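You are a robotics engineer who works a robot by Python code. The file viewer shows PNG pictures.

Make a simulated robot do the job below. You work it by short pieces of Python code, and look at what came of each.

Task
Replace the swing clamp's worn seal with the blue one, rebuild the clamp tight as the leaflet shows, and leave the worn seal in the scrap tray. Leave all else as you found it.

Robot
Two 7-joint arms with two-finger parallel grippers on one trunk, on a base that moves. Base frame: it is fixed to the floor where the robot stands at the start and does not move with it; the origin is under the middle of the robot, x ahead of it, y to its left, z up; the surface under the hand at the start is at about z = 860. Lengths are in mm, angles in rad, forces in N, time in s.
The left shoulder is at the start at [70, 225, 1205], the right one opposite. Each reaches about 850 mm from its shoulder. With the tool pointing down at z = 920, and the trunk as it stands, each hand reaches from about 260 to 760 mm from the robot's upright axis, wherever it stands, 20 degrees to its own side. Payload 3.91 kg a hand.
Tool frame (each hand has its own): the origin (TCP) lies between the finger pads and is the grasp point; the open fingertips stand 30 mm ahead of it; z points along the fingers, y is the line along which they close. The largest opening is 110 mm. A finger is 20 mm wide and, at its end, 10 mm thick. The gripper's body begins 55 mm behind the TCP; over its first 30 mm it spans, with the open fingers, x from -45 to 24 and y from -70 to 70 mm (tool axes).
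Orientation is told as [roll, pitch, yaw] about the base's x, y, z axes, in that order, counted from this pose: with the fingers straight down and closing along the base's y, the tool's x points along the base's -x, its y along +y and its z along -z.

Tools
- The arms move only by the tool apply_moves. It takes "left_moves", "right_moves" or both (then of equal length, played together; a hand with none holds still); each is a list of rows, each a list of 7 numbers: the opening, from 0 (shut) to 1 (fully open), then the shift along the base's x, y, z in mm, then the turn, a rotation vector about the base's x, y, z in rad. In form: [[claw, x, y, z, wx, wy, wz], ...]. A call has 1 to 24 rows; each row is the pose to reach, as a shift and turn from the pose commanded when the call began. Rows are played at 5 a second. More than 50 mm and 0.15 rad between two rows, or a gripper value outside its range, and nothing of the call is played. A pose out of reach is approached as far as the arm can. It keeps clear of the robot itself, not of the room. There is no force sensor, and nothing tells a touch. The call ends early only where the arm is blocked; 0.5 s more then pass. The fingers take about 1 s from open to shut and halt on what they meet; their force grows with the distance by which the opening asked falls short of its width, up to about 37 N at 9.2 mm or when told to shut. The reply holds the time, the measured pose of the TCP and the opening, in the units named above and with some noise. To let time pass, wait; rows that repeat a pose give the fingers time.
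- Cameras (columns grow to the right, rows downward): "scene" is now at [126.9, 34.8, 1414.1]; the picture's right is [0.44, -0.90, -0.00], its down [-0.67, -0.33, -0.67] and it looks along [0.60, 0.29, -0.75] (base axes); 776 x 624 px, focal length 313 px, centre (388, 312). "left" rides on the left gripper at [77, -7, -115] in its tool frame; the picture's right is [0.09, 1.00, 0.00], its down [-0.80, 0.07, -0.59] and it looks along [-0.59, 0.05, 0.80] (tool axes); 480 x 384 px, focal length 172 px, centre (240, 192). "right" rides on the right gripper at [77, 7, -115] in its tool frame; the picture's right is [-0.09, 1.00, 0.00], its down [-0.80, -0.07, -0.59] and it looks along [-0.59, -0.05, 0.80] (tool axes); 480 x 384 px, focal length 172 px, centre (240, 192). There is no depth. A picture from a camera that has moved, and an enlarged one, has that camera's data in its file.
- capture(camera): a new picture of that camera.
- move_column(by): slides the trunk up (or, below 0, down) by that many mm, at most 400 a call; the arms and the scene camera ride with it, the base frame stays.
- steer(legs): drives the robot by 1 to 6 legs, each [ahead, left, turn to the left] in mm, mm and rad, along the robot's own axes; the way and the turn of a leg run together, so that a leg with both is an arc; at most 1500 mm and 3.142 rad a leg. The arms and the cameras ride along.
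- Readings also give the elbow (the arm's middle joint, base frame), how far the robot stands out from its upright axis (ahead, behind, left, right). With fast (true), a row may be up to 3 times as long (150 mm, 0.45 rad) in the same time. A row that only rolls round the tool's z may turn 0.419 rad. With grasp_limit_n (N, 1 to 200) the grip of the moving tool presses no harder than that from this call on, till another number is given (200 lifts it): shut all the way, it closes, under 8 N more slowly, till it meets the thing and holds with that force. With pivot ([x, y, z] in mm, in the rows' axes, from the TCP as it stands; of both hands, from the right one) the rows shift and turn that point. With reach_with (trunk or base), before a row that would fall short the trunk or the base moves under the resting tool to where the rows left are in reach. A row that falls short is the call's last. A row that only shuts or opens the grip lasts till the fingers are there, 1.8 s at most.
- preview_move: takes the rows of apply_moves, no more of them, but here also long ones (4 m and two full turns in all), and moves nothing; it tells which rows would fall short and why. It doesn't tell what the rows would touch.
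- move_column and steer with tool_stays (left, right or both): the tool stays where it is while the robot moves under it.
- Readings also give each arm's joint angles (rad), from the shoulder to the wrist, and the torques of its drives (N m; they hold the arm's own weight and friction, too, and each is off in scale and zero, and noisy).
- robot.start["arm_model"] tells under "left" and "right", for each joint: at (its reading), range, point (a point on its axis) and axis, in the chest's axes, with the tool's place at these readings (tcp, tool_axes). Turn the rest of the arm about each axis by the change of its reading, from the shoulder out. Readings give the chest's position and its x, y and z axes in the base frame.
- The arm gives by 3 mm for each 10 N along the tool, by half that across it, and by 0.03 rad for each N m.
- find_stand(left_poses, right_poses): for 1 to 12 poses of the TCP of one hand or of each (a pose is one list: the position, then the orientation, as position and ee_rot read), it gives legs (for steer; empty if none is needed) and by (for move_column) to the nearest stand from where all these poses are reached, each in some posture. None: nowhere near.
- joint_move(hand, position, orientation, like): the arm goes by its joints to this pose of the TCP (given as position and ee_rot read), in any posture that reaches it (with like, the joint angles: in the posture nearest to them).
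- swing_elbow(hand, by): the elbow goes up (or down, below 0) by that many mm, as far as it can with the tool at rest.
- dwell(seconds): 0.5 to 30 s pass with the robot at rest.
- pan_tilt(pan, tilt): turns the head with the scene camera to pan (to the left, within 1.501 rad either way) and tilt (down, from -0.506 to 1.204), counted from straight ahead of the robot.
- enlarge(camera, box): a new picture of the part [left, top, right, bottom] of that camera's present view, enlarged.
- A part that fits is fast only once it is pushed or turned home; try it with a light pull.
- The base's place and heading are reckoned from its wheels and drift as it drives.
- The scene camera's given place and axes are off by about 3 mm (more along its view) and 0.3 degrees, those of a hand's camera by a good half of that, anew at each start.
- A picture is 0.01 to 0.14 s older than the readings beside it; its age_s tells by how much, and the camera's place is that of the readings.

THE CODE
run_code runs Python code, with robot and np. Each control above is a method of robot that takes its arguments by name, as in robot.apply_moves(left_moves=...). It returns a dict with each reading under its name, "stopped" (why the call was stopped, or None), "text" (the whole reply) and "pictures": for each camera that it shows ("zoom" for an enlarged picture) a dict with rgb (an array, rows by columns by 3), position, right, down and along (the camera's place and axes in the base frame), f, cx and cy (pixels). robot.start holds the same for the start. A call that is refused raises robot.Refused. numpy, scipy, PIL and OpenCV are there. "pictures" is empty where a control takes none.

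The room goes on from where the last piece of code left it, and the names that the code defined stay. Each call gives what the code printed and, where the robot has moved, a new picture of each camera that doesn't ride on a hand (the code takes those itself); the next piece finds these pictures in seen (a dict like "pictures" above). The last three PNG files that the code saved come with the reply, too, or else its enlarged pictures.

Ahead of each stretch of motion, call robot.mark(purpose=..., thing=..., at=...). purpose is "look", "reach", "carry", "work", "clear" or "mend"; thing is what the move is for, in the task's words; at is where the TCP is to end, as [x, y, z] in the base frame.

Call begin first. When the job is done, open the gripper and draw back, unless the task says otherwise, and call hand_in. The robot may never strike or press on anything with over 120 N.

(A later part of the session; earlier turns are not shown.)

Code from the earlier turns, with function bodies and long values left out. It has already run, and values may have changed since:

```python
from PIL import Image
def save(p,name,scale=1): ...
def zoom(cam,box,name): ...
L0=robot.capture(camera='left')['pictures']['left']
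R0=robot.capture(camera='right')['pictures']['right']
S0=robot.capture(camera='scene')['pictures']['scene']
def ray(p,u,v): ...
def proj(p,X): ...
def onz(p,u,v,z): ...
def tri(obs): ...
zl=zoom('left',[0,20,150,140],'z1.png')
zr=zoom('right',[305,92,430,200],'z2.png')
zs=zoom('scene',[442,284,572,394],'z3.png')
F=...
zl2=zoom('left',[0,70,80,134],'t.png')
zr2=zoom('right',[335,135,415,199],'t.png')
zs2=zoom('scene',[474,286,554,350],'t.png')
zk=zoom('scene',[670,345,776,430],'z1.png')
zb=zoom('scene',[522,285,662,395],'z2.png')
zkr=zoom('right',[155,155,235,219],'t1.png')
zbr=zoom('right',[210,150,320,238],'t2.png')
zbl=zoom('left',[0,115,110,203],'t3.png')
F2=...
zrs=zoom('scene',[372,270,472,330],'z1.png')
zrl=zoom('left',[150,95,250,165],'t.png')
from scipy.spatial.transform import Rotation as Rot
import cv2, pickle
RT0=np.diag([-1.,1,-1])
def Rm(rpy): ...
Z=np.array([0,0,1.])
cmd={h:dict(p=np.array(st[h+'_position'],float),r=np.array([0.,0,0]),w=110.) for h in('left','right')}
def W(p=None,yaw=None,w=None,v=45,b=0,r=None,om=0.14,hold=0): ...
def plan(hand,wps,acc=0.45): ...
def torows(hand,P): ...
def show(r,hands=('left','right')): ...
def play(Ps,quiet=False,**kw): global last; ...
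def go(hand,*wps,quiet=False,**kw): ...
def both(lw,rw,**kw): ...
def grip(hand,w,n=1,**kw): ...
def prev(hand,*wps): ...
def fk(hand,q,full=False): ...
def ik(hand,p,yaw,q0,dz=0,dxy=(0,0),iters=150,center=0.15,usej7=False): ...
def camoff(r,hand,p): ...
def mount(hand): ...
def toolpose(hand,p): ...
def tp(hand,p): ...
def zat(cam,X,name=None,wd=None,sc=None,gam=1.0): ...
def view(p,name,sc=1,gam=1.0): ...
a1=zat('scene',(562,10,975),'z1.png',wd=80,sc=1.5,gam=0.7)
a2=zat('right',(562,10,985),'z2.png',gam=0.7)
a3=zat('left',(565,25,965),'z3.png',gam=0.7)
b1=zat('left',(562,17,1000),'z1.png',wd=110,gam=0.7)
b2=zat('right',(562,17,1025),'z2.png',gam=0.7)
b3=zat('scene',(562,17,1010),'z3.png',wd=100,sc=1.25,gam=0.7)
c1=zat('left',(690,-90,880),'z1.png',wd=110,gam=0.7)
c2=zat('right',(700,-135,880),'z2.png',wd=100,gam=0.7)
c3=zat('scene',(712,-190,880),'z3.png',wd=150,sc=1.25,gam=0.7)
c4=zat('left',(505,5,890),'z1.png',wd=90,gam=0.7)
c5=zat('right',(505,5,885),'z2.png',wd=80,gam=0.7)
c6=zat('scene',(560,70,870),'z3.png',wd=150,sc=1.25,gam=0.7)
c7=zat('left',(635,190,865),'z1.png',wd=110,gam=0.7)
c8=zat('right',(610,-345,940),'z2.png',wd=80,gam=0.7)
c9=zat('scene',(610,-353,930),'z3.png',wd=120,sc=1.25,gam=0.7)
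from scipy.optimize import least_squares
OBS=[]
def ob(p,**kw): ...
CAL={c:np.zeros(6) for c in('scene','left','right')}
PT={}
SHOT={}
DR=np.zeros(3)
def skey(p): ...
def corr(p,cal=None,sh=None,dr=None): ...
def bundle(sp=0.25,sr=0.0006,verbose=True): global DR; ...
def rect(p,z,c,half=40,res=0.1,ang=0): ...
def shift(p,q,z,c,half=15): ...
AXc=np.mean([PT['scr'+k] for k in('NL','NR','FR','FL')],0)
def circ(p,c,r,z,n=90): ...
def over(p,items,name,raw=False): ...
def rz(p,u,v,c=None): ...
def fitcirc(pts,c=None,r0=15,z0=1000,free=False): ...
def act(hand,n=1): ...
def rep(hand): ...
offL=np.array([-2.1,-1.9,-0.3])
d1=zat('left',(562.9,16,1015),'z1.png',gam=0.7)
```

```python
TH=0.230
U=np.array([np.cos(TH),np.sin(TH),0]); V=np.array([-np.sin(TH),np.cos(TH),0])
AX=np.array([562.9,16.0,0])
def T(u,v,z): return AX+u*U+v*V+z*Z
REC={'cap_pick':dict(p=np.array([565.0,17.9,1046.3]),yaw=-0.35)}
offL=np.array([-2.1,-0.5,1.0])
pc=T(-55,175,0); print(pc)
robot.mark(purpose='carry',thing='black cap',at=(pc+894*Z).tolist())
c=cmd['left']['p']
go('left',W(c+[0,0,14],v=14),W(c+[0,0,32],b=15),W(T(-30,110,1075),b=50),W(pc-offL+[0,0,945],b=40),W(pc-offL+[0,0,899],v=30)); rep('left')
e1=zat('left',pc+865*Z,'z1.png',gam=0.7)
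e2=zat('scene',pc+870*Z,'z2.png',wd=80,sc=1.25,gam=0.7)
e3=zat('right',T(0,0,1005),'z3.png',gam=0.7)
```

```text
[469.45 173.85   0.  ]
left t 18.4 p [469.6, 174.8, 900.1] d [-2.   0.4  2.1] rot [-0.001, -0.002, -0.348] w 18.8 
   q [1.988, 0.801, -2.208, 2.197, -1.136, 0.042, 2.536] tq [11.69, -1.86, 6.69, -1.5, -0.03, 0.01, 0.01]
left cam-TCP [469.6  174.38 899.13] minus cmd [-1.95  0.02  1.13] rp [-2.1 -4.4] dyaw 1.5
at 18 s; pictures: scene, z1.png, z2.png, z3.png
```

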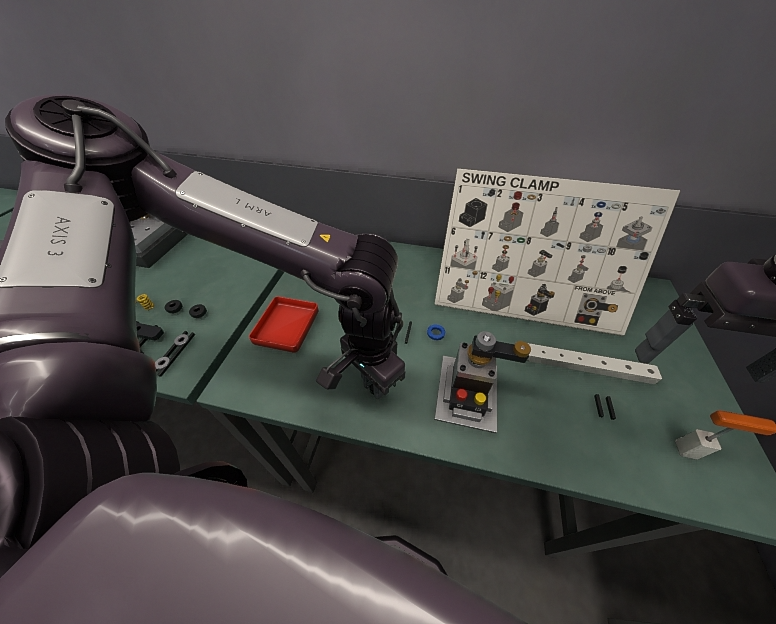

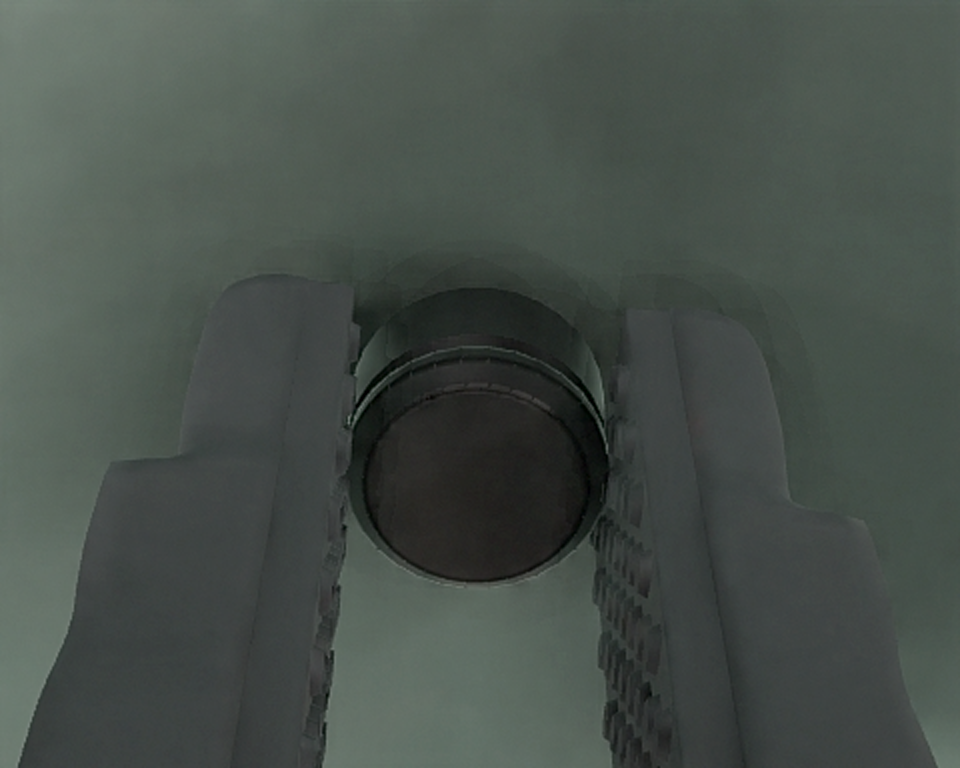

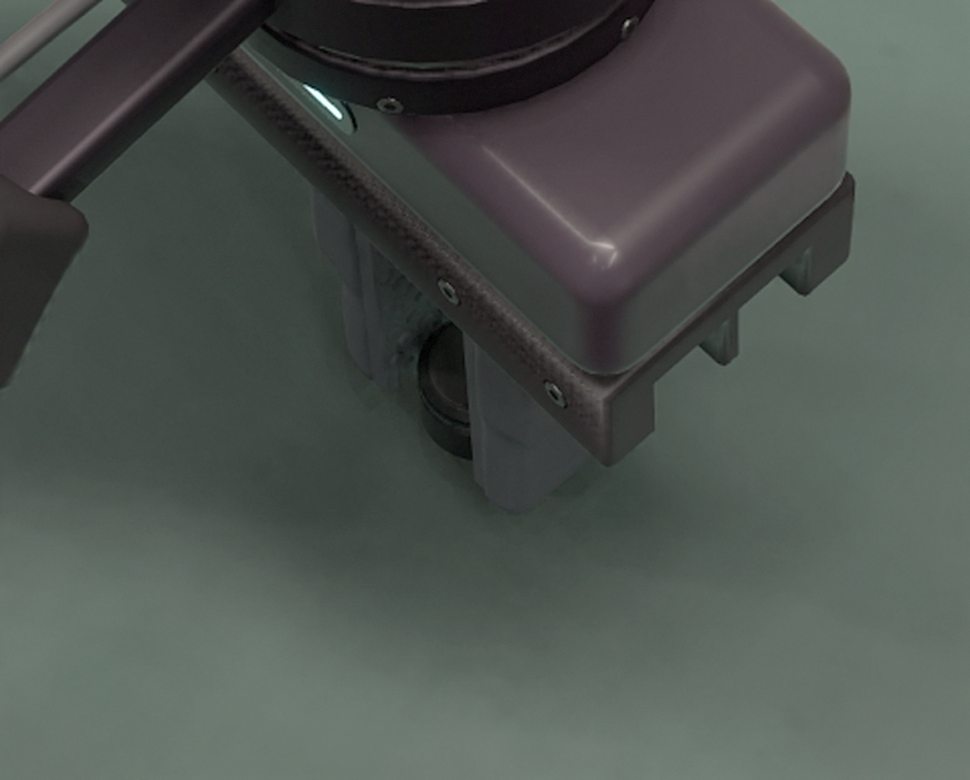

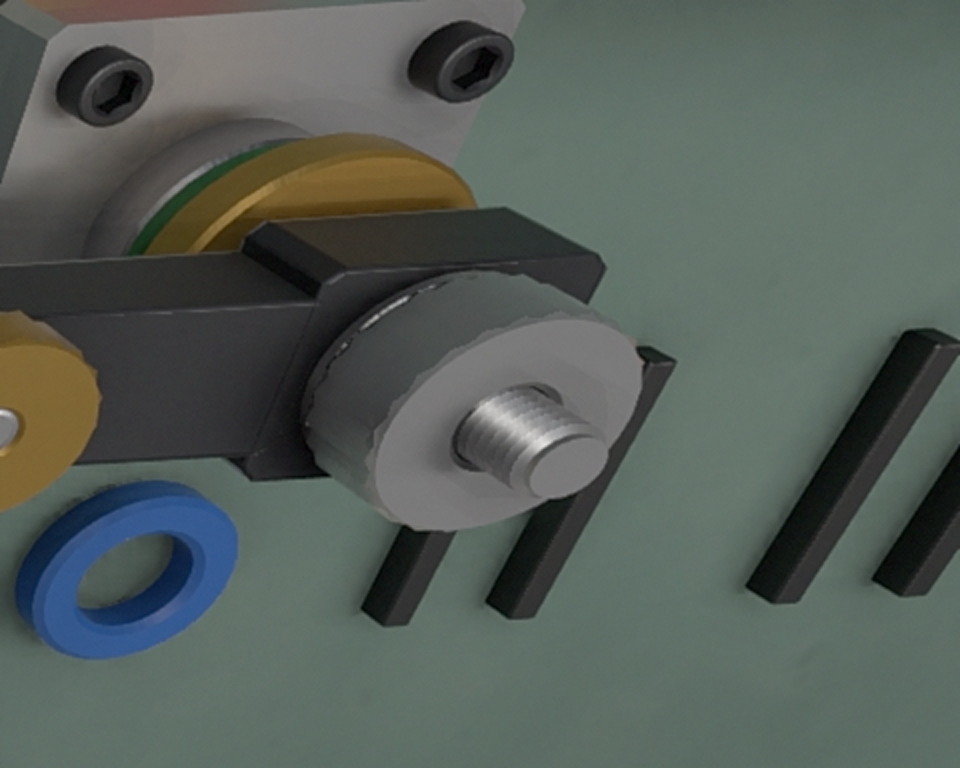

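```python
def vcam(hand,p,yaw):
    R=Rm([0,0,yaw])@RT0; t,M=mount(hand); C=R@M
    return dict(position=np.array(p)+R@t,right=C[:,0],down=C[:,1],along=C[:,2],f=171.7,cx=240,cy=192,cam=hand)
for pp,yw in((T(0,215,1075),-0.35),(T(10,215,1100),-0.35),(T(10,215,1100),-0.1),(T(20,210,1090),0)):
    print(pp,yw,proj(vcam('left',pp,yw),[T(0,0,1025),T(0,0,940)]).round(0).tolist())
go('left',W(cmd['left']['p']+[0,0,-6.3],v=6)); rep('left')
REC['cap_put']=dict(p=cmd['left']['p'].copy(),yaw=-0.35)
e4=zat('left',pc+865*Z,'z1.png',gam=0.7)
robot.mark(purpose='clear',thing='black cap',at=T(10,215,1090).tolist())
grip('left',32)
e5=zat('left',pc+865*Z,'z2.png',gam=0.7)
c=cmd['left']['p']
go('left',W(c+[0,0,40],b=20),W(T(10,215,1090),yaw=-0.15,w=44)); rep('left')
e6=zat('left',T(0,0,1005),'z3.png',gam=0.7)
```

```text
[ 513.88  225.34 1075.  ] -0.35 [[104.0, 225.0], [134.0, 189.0]]
[ 523.62  227.62 1100.  ] -0.35 [[109.0, 208.0], [136.0, 178.0]]
[ 523.62  227.62 1100.  ] -0.1 [[78.0, 179.0], [116.0, 152.0]]
[ 534.5   225.03 1090.  ] 0 [[56.0, 159.0], [103.0, 135.0]]
left t 19.2 p [470.6, 175.3, 895.0] d [-1.   0.9  3.3] rot [-0.001, -0.002, -0.348] w 18.8 
   q [1.972, 0.799, -2.215, 2.19, -1.126, 0.024, 2.532] tq [11.23, -2.36, 6.26, -1.38, 0.14, 0.11, 0.05]
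left cam-TCP [469.27 174.34 892.78] minus cmd [-2.28 -0.01  1.08] rp [-1.8 -3.8] dyaw 2.8
left t 20.0 p [470.0, 173.9, 893.8] d [-1.6 -0.5  2.1] rot [-0.001, 0.0, -0.348] w 32.1 
   q [1.97, 0.798, -2.215, 2.189, -1.126, 0.024, 2.532] tq [12.45, -1.43, 6.33, -0.79, 0.04, 0.01, 0.01]
left t 22.0 p [521.9, 226.6, 1092.8] d [-1.7 -1.   2.8] rot [-0.002, -0.001, -0.149] w 44.4 
   q [2.525, 0.822, -2.241, 2.011, -1.401, 0.579, 2.447] tq [11.31, -4.84, 6.53, -4.76, 0.06, -0.13, 0.05]
left cam-TCP [ 521.51  224.16 1089.79] minus cmd [-2.11 -3.46 -0.21] rp [-3.8 -0.2] dyaw 0.8
at 22 s; pictures: scene, z1.png, z2.png, z3.png
```

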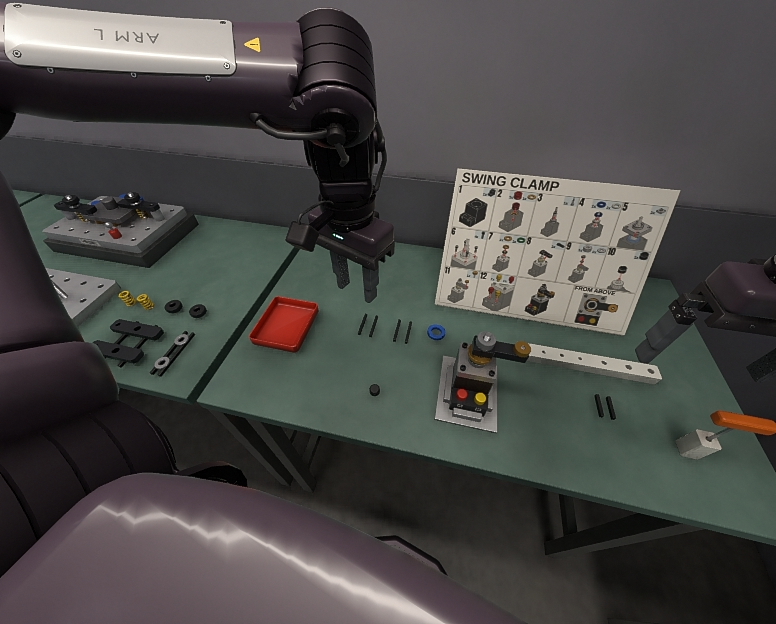

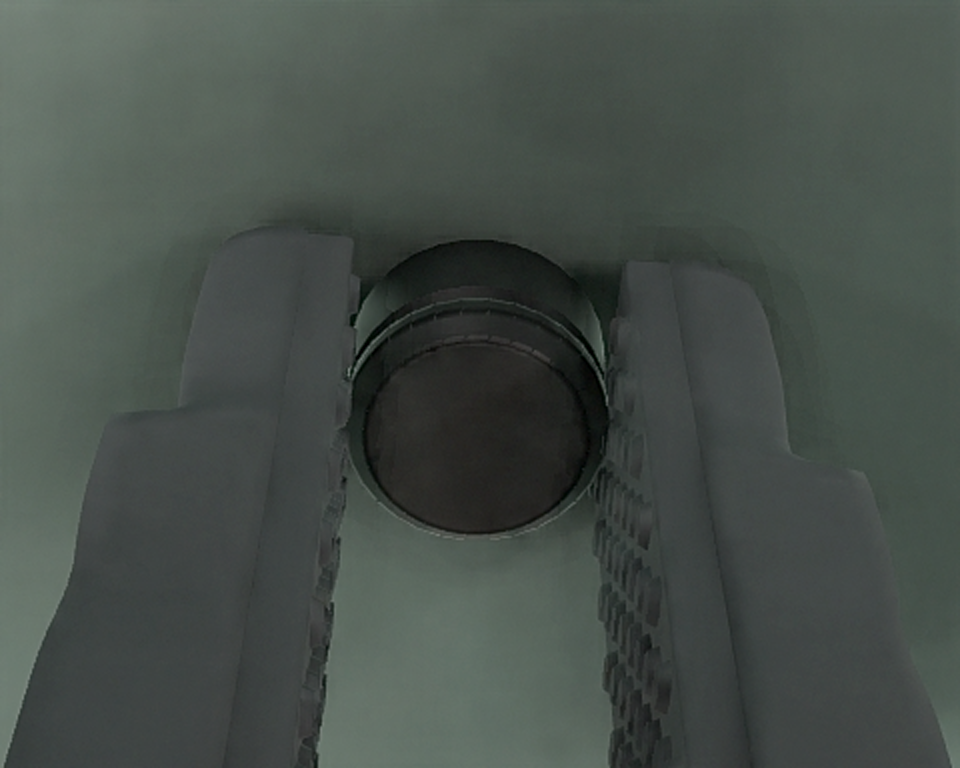

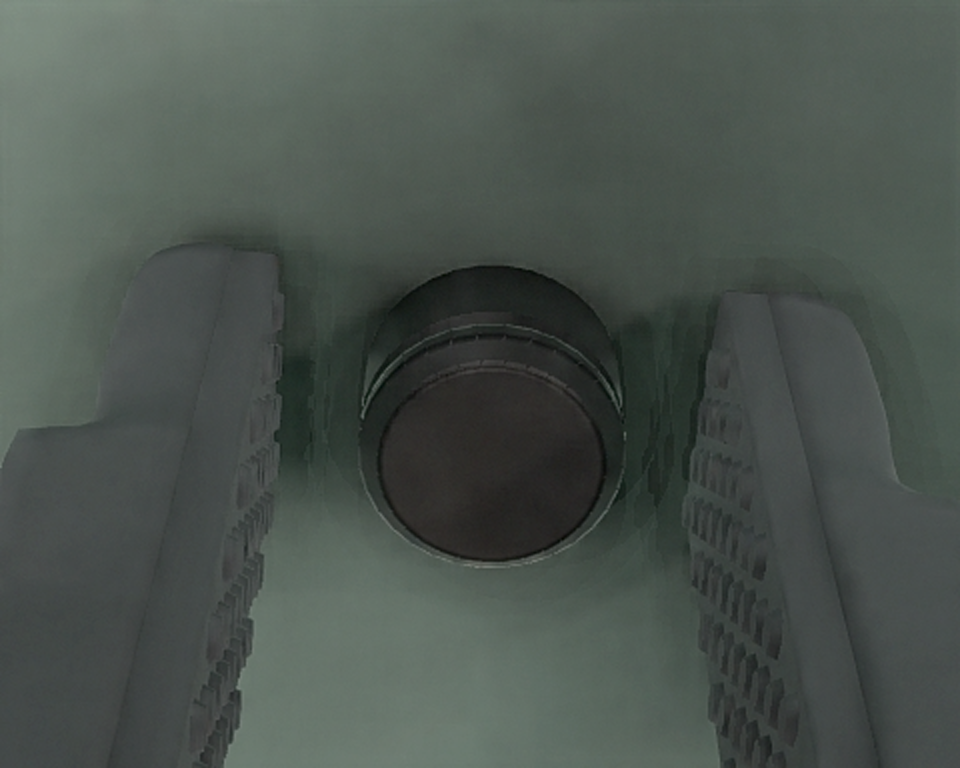

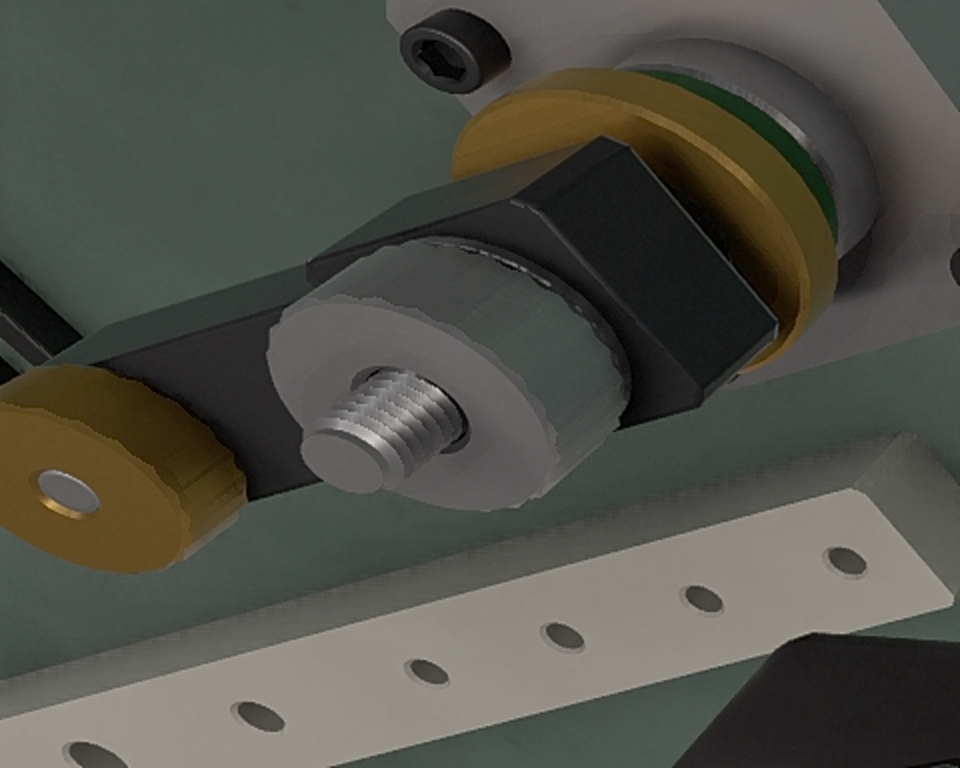

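```python
e7=zat('scene',T(0,-15,995),'z3.png',wd=80,sc=1.25,gam=0.7)
ob(e3,stud=(567,467),scrNR=(117,90),scrNL=(476,68))
ob(e6,stud=(341,462),scrNR=(437,59),knob=(68,493),h1=(845,562),h2=(702,599),h3=(563,636),h4=(427,672),h5=(259,717))
robot.mark(purpose='reach',thing='knurled nut',at=T(0,0,1032.5).tolist())
go('right',W(T(0,-60,1085),b=40,w=70),W(T(0,0,1062),yaw=0.23,w=46)); rep('right')
f1=zat('right',T(-8,0,990),'z1.png',wd=110,gam=0.7)
f2=zat('left',T(0,0,1025),'z2.png',gam=0.7)
```

```text
right t 24.7 p [564.0, 15.6, 1061.8] d [ 1.1 -0.4 -0.2] rot [0.002, 0.004, 0.229] w 45.9 
   q [2.236, 0.065, -2.011, 1.562, -1.185, 0.667, 2.82] tq [15.84, 3.14, 6.79, -4.1, -0.22, -0.05, -0.23]
right cam-TCP [ 563.89   16.89 1061.83] minus cmd [ 0.99  0.89 -0.17] rp [2.5 3.3] dyaw 0.1
at 25 s; pictures: scene, z3.png, z1.png, z2.png
```

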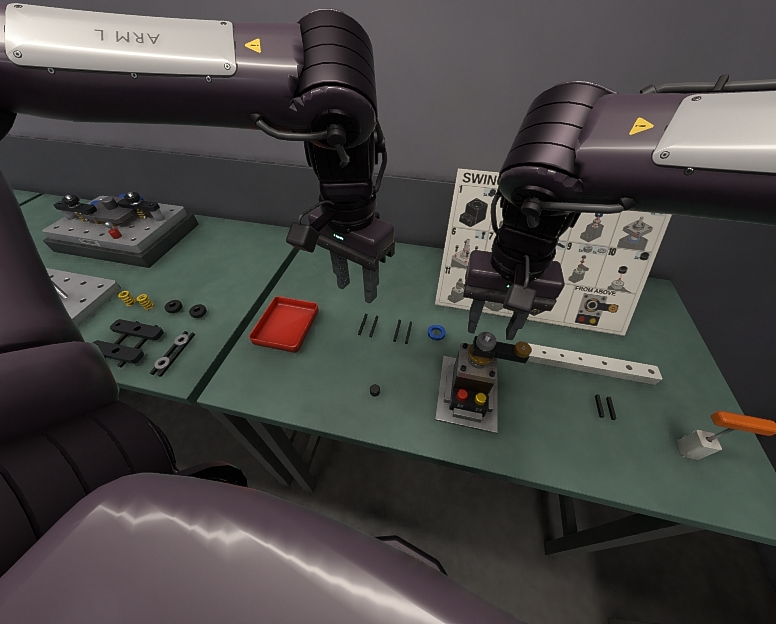

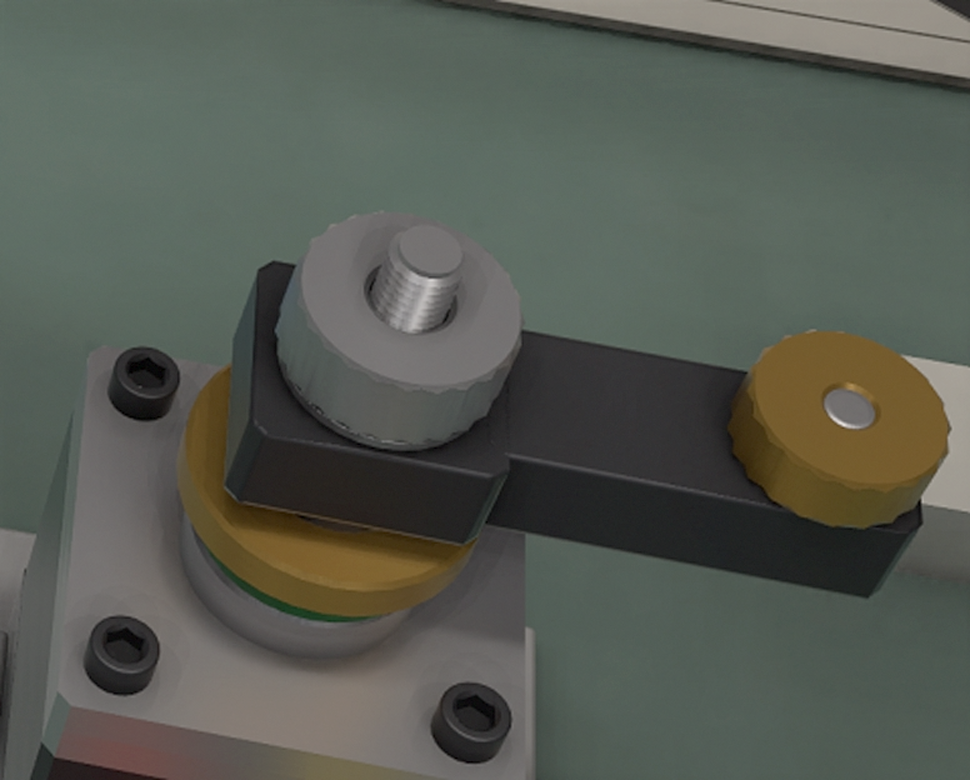

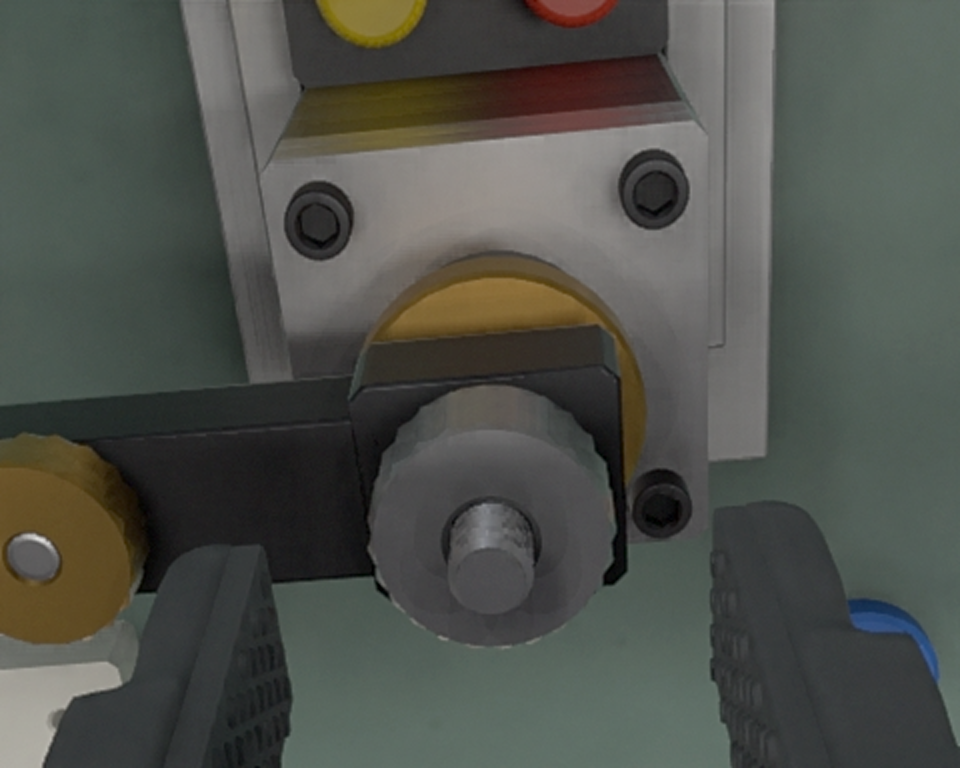

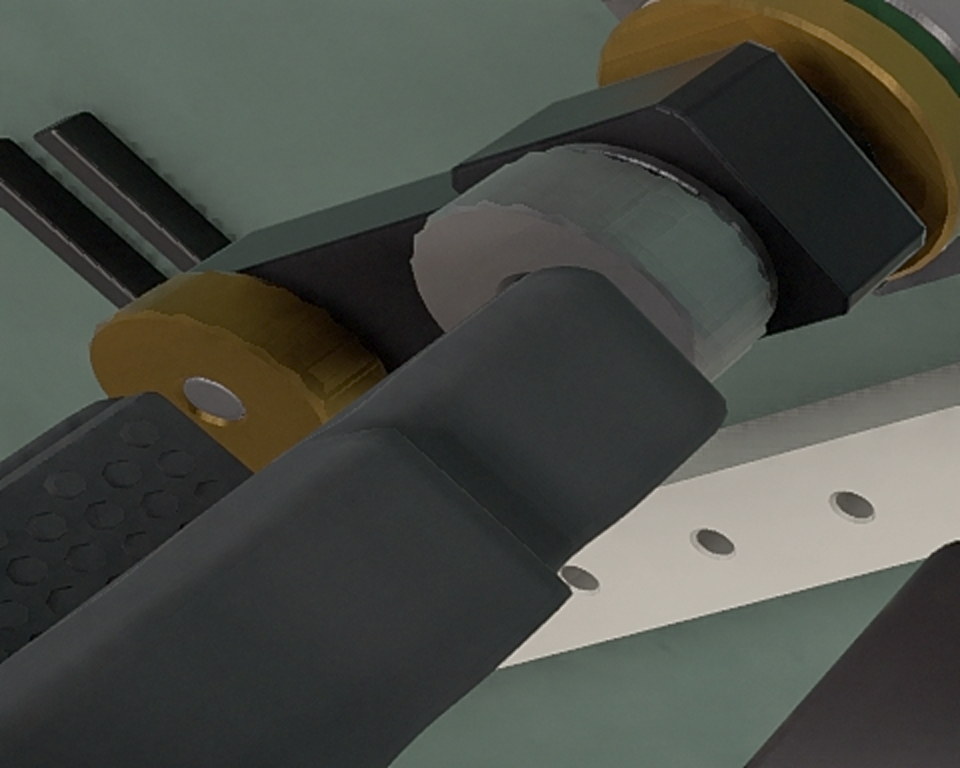

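```python
ob(e7,stud=(429,250),scrNL=(124,647),scrNR=(474,714),scrFL=(146,375),knob=(850,408))
ob(f1,stud=(490,581),scrNL=(654,194),scrNR=(318,225),scrFL=(662,510),knob=(33,557))
ob(f2,knob=(214,399),h2=(852,506),h3=(713,542),h4=(578,578))
ob(d1,cap=(479,459),scrFL=(804,185))
OBS[:]=[o for o in OBS if not(o[1] is zl or o[1] is zr or o[1] is zs) or o[0].startswith('plate')]
import inspect
def bundle(verbose=True):
    global DR
    names=sorted({o[0] for o in OBS}); shots=sorted({skey(o[1]) for o in OBS}); cams=['scene','left','right']
    rp={}
    for o in OBS: rp.setdefault(skey(o[1]),o[1])
    for k in names:
        if k not in PT:
            oo=[(corr(p),u,v) for n,p,u,v in OBS if n==k]
            PT[k]=tri(oo)[0] if len({skey(p) for n,p,u,v in OBS if n==k})>1 else onz(*oo[0],900)
    x0=np.r_[np.concatenate([CAL[c] for c in cams]),DR,np.concatenate([SHOT.get(s,np.zeros(6)) for s in shots]),np.concatenate([PT[k] for k in names])]
    si=np.array([shots.index(skey(o[1])) for o in OBS]); ni=np.array([names.index(o[0]) for o in OBS])
    uv=np.array([[(u-p['cx'])/p['f'],(v-p['cy'])/p['f']] for _,p,u,v in OBS]); sg=np.array([1.3/p['f'] for _,p,u,v in OBS])
    ssig=np.array([[0.4]*3+[0.0005]*3 if s[0]=='scene' else [0.7]*3+[0.0012]*3 for s in shots])
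    P0=np.array([rp[s]['position'] for s in shots]); C0=np.array([np.array([rp[s][k] for k in('right','down','along')]).T for s in shots]); u_,s_,vt=np.linalg.svd(C0); C0=u_@vt
    ci=np.array([cams.index(s[0]) for s in shots]); e0=np.array([rp[s].get('ep',1)==0 for s in shots])
    def f(x,raw=False):
        cal=x[:18].reshape(3,6); dr=x[18:21]; sh=x[21:21+6*len(shots)].reshape(-1,6); P=x[21+6*len(shots):].reshape(-1,3)
        pos=P0+np.einsum('nij,nj->ni',C0,cal[ci,:3])+sh[:,:3]; C=Rot.from_rotvec(sh[:,3:]).as_matrix()@C0@Rot.from_rotvec(cal[ci,3:]).as_matrix()
        Rz=Rm([0,0,dr[2]]); pos[e0]=pos[e0]@Rz.T+[dr[0],dr[1],0]; C[e0]=Rz@C[e0]
        d=np.einsum('nji,nj->ni',C[si],P[ni]-pos[si]); e=d[:,:2]/d[:,2:]-uv
        if raw: return e*d[:,2:]
        R=[(e/sg[:,None]).ravel(),cal[0]/np.r_[[2,2,4],[0.004]*3],(cal[1:]/np.r_[[1.2,1.2,2],[0.0025]*3]).ravel(),dr/[2,2,0.003],(sh/ssig).ravel()]
        g=dict(zip(names,P)); s=[g['scr'+k] for k in('NL','NR','FR','FL')]; c=np.mean(s,0)
        for i in range(4): R.append((np.cross(Z,s[i]-c)-(s[(i+1)%4]-c))/0.1)
        R.append((g['cap']-c)[:2]/0.15); R.append((g['stud']-c)[:2]/0.15)
        hs=[g[k] for k in names if k[0]=='h' and k[1].isdigit()]; R.append(np.array([q[2]-hs[0][2] for q in hs[1:]])/0.1)
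        R.append(np.array([g['plateNL'][2]-g['plateNR'][2],g['plateFL'][2]-g['plateNR'][2]])/0.2)
        return np.concatenate(R)
    s=least_squares(f,x0,loss='soft_l1',f_scale=2,x_scale='jac'); x=s.x
    for i,c in enumerate(cams): CAL[c]=x[6*i:6*i+6]
    DR=x[18:21]
    for i,k in enumerate(shots): SHOT[k]=x[21+6*i:27+6*i]
    for k,P in zip(names,x[21+6*len(shots):].reshape(-1,3)): PT[k]=P
    sd=np.sqrt(np.diag(np.linalg.pinv(s.jac.T@s.jac)))
    print('cost',round(s.cost,1),'n',len(s.fun)-len(x))
    for i,c in enumerate(cams): print(c,CAL[c][:3],CAL[c][3:]*1000,'sd',sd[6*i:6*i+3],sd[6*i+3:6*i+6]*1000)
    if verbose:
        for k in names: print(k,PT[k],end='; ')
        e=f(x,True); print('\nrms mm',np.sqrt((e**2).mean()), [(o[0],o[1]['cam'],ee.round(1).tolist()) for o,ee in zip(OBS,e) if np.abs(ee).max()>0.5])
    print('axis',np.mean([PT['scr'+k] for k in('NL','NR','FR','FL')],0),'angle',np.arctan2(*(PT['scrFL']-PT['scrNL'])[1::-1]))
def tool(p):
    q=corr(p,cal=np.zeros(6)); return toolpose(p['cam'],q)
bundle()
print(tool(f1)[0],cmd['right']['p'],tool(d1)[0])
```

```text
cost 78.0 n 195
scene [0.99 0.68 2.33] [ 2.42  0.41 -4.97] sd [1.05 1.04 1.58] [1.58 1.63 1.45]
left [0.68 0.12 0.74] [-4.07 -1.61 -1.4 ] sd [0.89 0.85 1.47] [1.54 1.39 1.44]
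right [-0.77 -0.36 -2.85] [-0.83 -1.74 -1.98] sd [0.98 0.87 1.5 ] [1.51 1.72 1.5 ]
cap [ 563.93   15.54 1027.8 ]; h1 [686.25 -67.64 880.35]; h2 [ 694.35 -101.6   880.35]; h3 [ 702.26 -135.55  880.36]; h4 [ 710.32 -169.76  880.34]; h5 [ 720.56 -213.45  880.35]; h6 [ 731.01 -257.48  880.35]; h7 [ 739.83 -296.15  880.35]; keyhole [ 610.04 -353.05  910.16]; knob [ 577.54  -40.9  1006.04]; plateFL [605.    81.93 865.  ]; plateNL [469.43  50.6  864.97]; plateNR [494.64 -55.81 865.  ]; red [513.47  21.35 910.08]; scrFL [581.69  45.36 955.54]; scrFR [592.62  -1.37 955.6 ]; scrNL [535.02  34.46 955.58]; scrNR [545.91 -12.19 955.62]; seal [657.95 117.27 867.55]; stud [ 564.07   15.34 1023.  ]; yel [520.76  -9.62 910.  ]; 
rms mm 0.1784336754863597 [('plateNR', 'left', [0.2, 0.5]), ('plateNR', 'right', [0.3, 1.1]), ('plateFL', 'left', [0.7, -0.1]), ('seal', 'left', [0.1, 0.5])]
axis [563.81  16.56 955.58] angle 0.22943834754189368
[ 563.53   16.17 1061.11] [ 562.9   16.  1062. ] [ 562.27   16.58 1046.22]
at 25 s; pictures: none, as the robot has not moved
```

```python
src=inspect.getsource(bundle) if False else None
for k in('stud','cap'): print(k,tri([(corr(p),u,v) for n,p,u,v in OBS if n==k]))
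AXc=np.mean([PT['scr'+k] for k in('NL','NR','FR','FL')],0)
print('nut top',fitcirc([(e7,300,290),(e7,400,385),(e7,500,367),(e7,522,320),(e7,390,212),(e3,378,460),(e3,440,530),(e3,642,380),(e3,590,320),(e3,480,335),(e6,267,355),(e6,330,298),(e6,555,440),(e6,500,510),(f1,369,540),(f1,614,535),(f1,490,647),(f1,490,427)],free=True))
print('nut hole',fitcirc([(e7,364,292),(e7,459,303),(e3,449,450),(e3,548,385),(e6,352,390),(e6,470,435),(f1,443,540),(f1,540,538),(f1,490,496)],r0=6,free=True))
print('washer bottom',fitcirc([(e7,395,452),(e7,310,420),(e7,460,432),(e3,304,425),(e3,370,312),(e3,480,272),(e6,440,236),(e6,560,285),(e6,631,385)],free=True))
print('brass top',fitcirc([(a1,535,610),(a1,400,552),(a1,660,580),(a2,480,235),(a2,375,312),(a3,478,260),(a3,420,110),(f1,500,271),(f1,647,405),(f1,385,325),(e6,452,165),(e6,550,90),(e6,807,290)],r0=21,z0=970,free=True))
print('boss bot',fitcirc([(a1,510,690),(a1,400,652),(a1,600,658),(a2,390,201),(a2,280,256),(a3,650,300),(a3,590,120),(e6,700,39),(e6,877,180),(e6,820,85)],r0=18,z0=950,free=True))
for p in (e7,e3,e6,f1): print(p['cam'],SHOT[skey(p)][:3],SHOT[skey(p)][3:]*1000)
print('hub top corners',tri([(corr(e7),267,437),(corr(e3),599,254),(corr(e6),512,204),(corr(f1),603,366)]),tri([(corr(e7),492,472),(corr(e3),342,273),(corr(e6),307,262),(corr(f1),364,386)]))
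print('hub bot corners',tri([(corr(e7),239,501),(corr(e3),504,209),(corr(e6),605,137),(corr(f1),598,325)]),tri([(corr(e7),461,544),(corr(e3),266,223),(corr(f1),373,343)]))
```

```text
stud (array([ 564.1,   15.3, 1023. ]), array([0.08, 0.12, 0.07, 0.06]))
cap (array([ 564. ,   15.5, 1027.8]), array([0.23, 0.12, 0.24, 0.27, 0.39, 0.02, 0.35, 0.03, 0.02]))
nut top (array([  14.52, 1012.44,  564.17,   15.44]), np.float64(0.68))
nut hole (array([   6.01, 1012.71,  564.3 ,   15.36]), np.float64(0.39))
washer bottom (array([ 14.19, 998.43, 563.91,  15.6 ]), np.float64(0.62))
brass top (array([ 20.54, 974.7 , 563.13,  17.18]), np.float64(1.21))
boss bot (array([ 16.82, 949.89, 564.18,  16.84]), np.float64(0.47))
scene [ 0.14  0.11 -0.11] [-0.02 -0.08  0.06]
right [0.26 0.28 0.17] [-0.32 -1.46  0.24]
left [0.85 1.27 0.12] [ 0.44 -0.93  0.3 ]
right [-0.32 -0.62 -0.69] [-0.79  0.32 -0.11]
hub top corners (array([546.3,  26.5, 997.4]), array([0.47, 0.26, 0.52, 0.17])) (array([553.5,  -2.2, 996.8]), array([0.56, 0.34, 0.34, 0.39]))
hub bot corners (array([546.5,  26.9, 981.3]), array([0.21, 0.05, 0.12, 0.18])) (array([553.2,  -2. , 980.9]), array([0.11, 0.12, 0.22]))
at 25 s; pictures: none, as the robot has not moved
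```

```python
def zfix(cam,box,name=None,sc=2,gam=0.7):
    p=robot.enlarge(camera=cam,box=list(box))['pictures']['zoom']; p['cam']=cam
    return view(p,name,sc,gam)
HB={'right':(198,128,278,192),'left':(202,128,282,192)}
NUT=np.array([563.5,15.2,1033.0])
go('right',W(NUT,v=20,w=42),quiet=True)
grip('right',0); rep('right')
g1=zfix('right',HB['right'],'z1.png')
robot.mark(purpose='work',thing='knurled nut',at=NUT.tolist())
go('right',W(NUT+[0,0,0.1],yaw=0.63,om=0.1)); rep('right')
g2=zfix('right',HB['right'],'z2.png')
g3=zat('left',T(0,-15,1000),'z3.png',gam=0.7)
```

```text
right t 27.1 p [563.6, 15.9, 1033.6] d [0.1 0.7 0.6] rot [0.0, 0.004, 0.229] w 28.6 
   q [2.189, 0.061, -2.037, 1.581, -1.141, 0.613, 2.848] tq [15.91, 2.67, 6.36, -4.07, -0.13, -0.31, -0.26]
right cam-TCP [ 564.16   15.92 1032.59] minus cmd [ 0.66  0.72 -0.41] rp [1.2 4. ] dyaw -1.2
right t 28.7 p [564.0, 15.8, 1033.6] d [0.5 0.6 0.5] rot [-0.005, 0.0, 0.627] w 28.6 
   q [2.241, 0.04, -2.096, 1.6, -1.058, 0.649, 2.496] tq [14.89, 1.91, 5.86, -3.31, -0.05, -0.1, -0.39]
right cam-TCP [ 564.32   16.53 1032.83] minus cmd [ 0.82  1.33 -0.27] rp [-4.2  0. ] dyaw -4.4
at 29 s; pictures: scene, z1.png, z2.png, z3.png
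```

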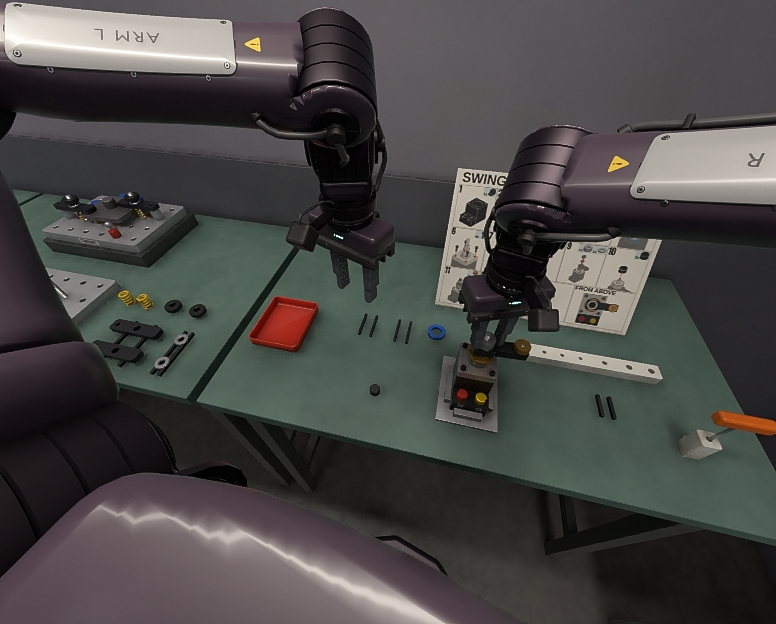

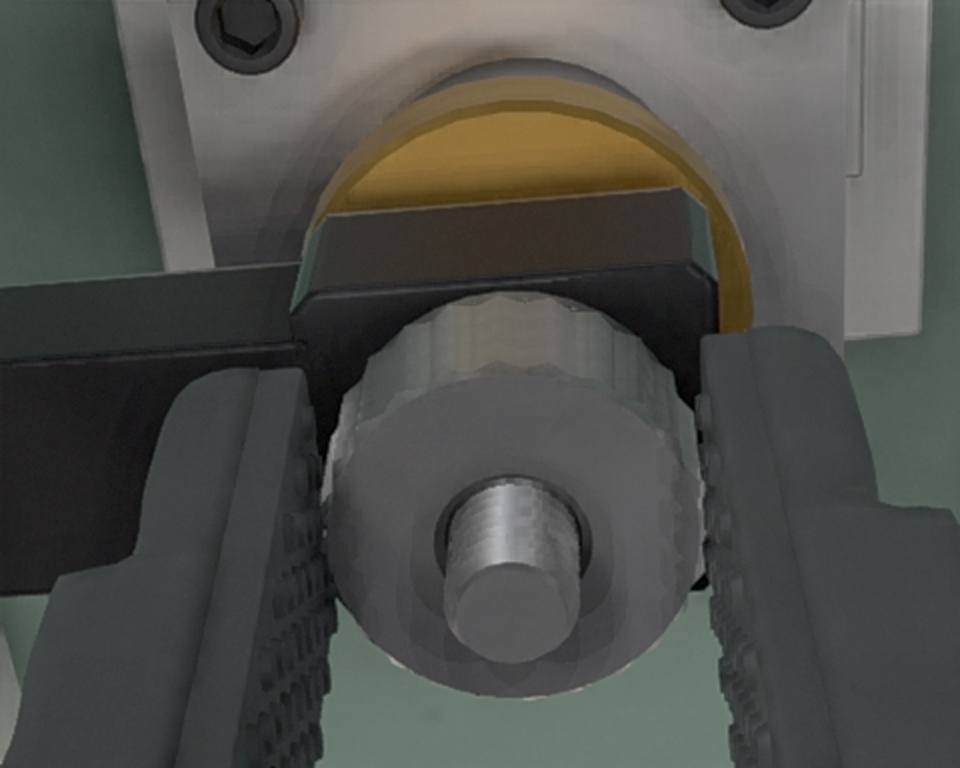

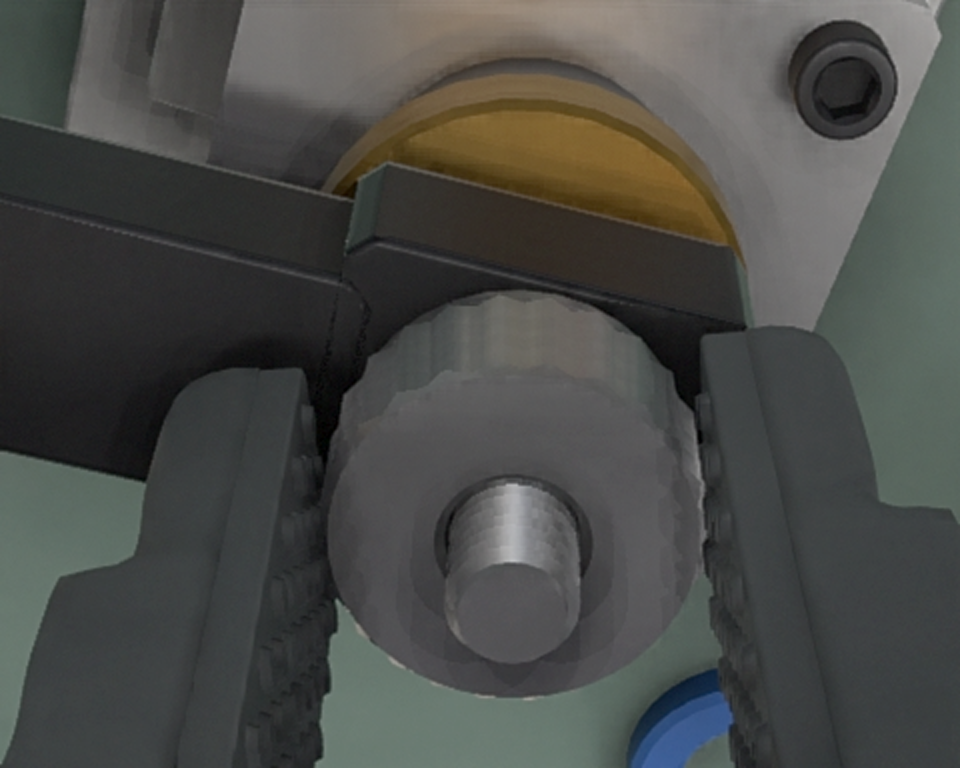

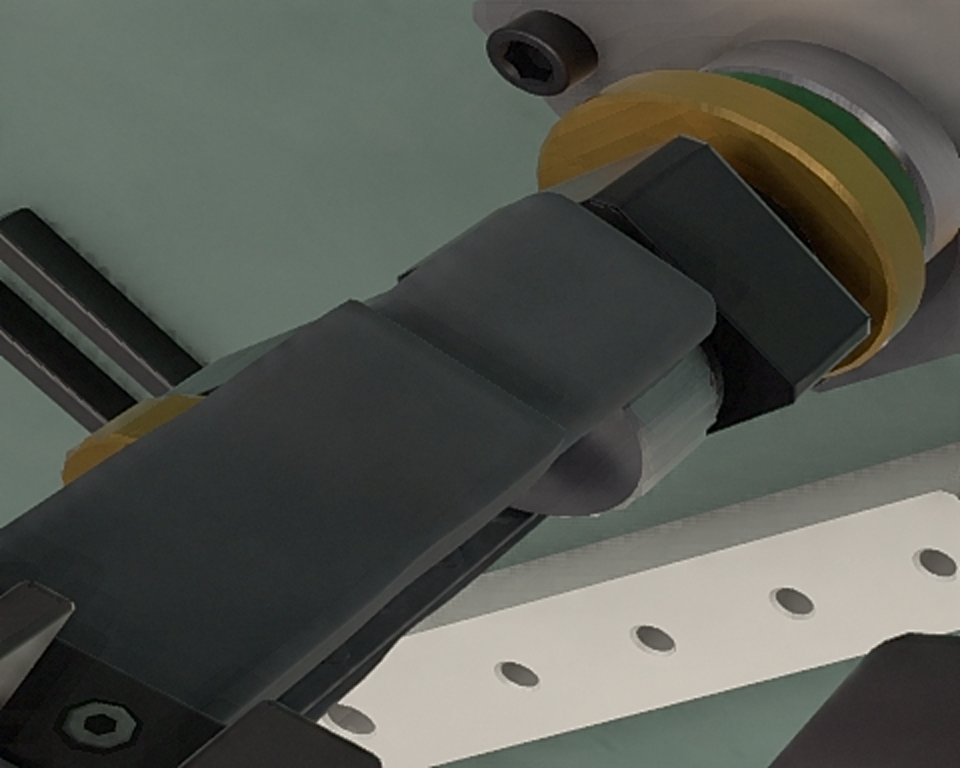

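```python
r=prev('right',W(NUT+[0,0,1.4],yaw=5.99,om=0.38))
go('right',W(NUT+[0,0,1.4],yaw=5.93,om=0.38)); rep('right')
g4=zfix('right',HB['right'],'z2.png')
g5=zat('left',T(0,-15,1000),'z3.png',gam=0.7)
g6=zat('scene',T(0,-15,995),'z1.png',wd=80,sc=1.25,gam=0.7)
```

```text
17 rows: every row is in reach
right t 32.5 p [562.7, 17.1, 1035.3] d [-0.8  1.9  0.9] rot [0.009, -0.001, -0.353] w 28.6 
   q [2.48, -0.098, -2.395, 1.684, -0.538, 0.799, -2.529] tq [13.31, 4.32, 1.62, -4.56, -0.73, 0.06, -0.27]
right cam-TCP [ 563.91   15.66 1035.05] minus cmd [0.41 0.46 0.65] rp [ 7.1 -1.2] dyaw -0.9
at 32 s; pictures: scene, z2.png, z3.png, z1.png
```

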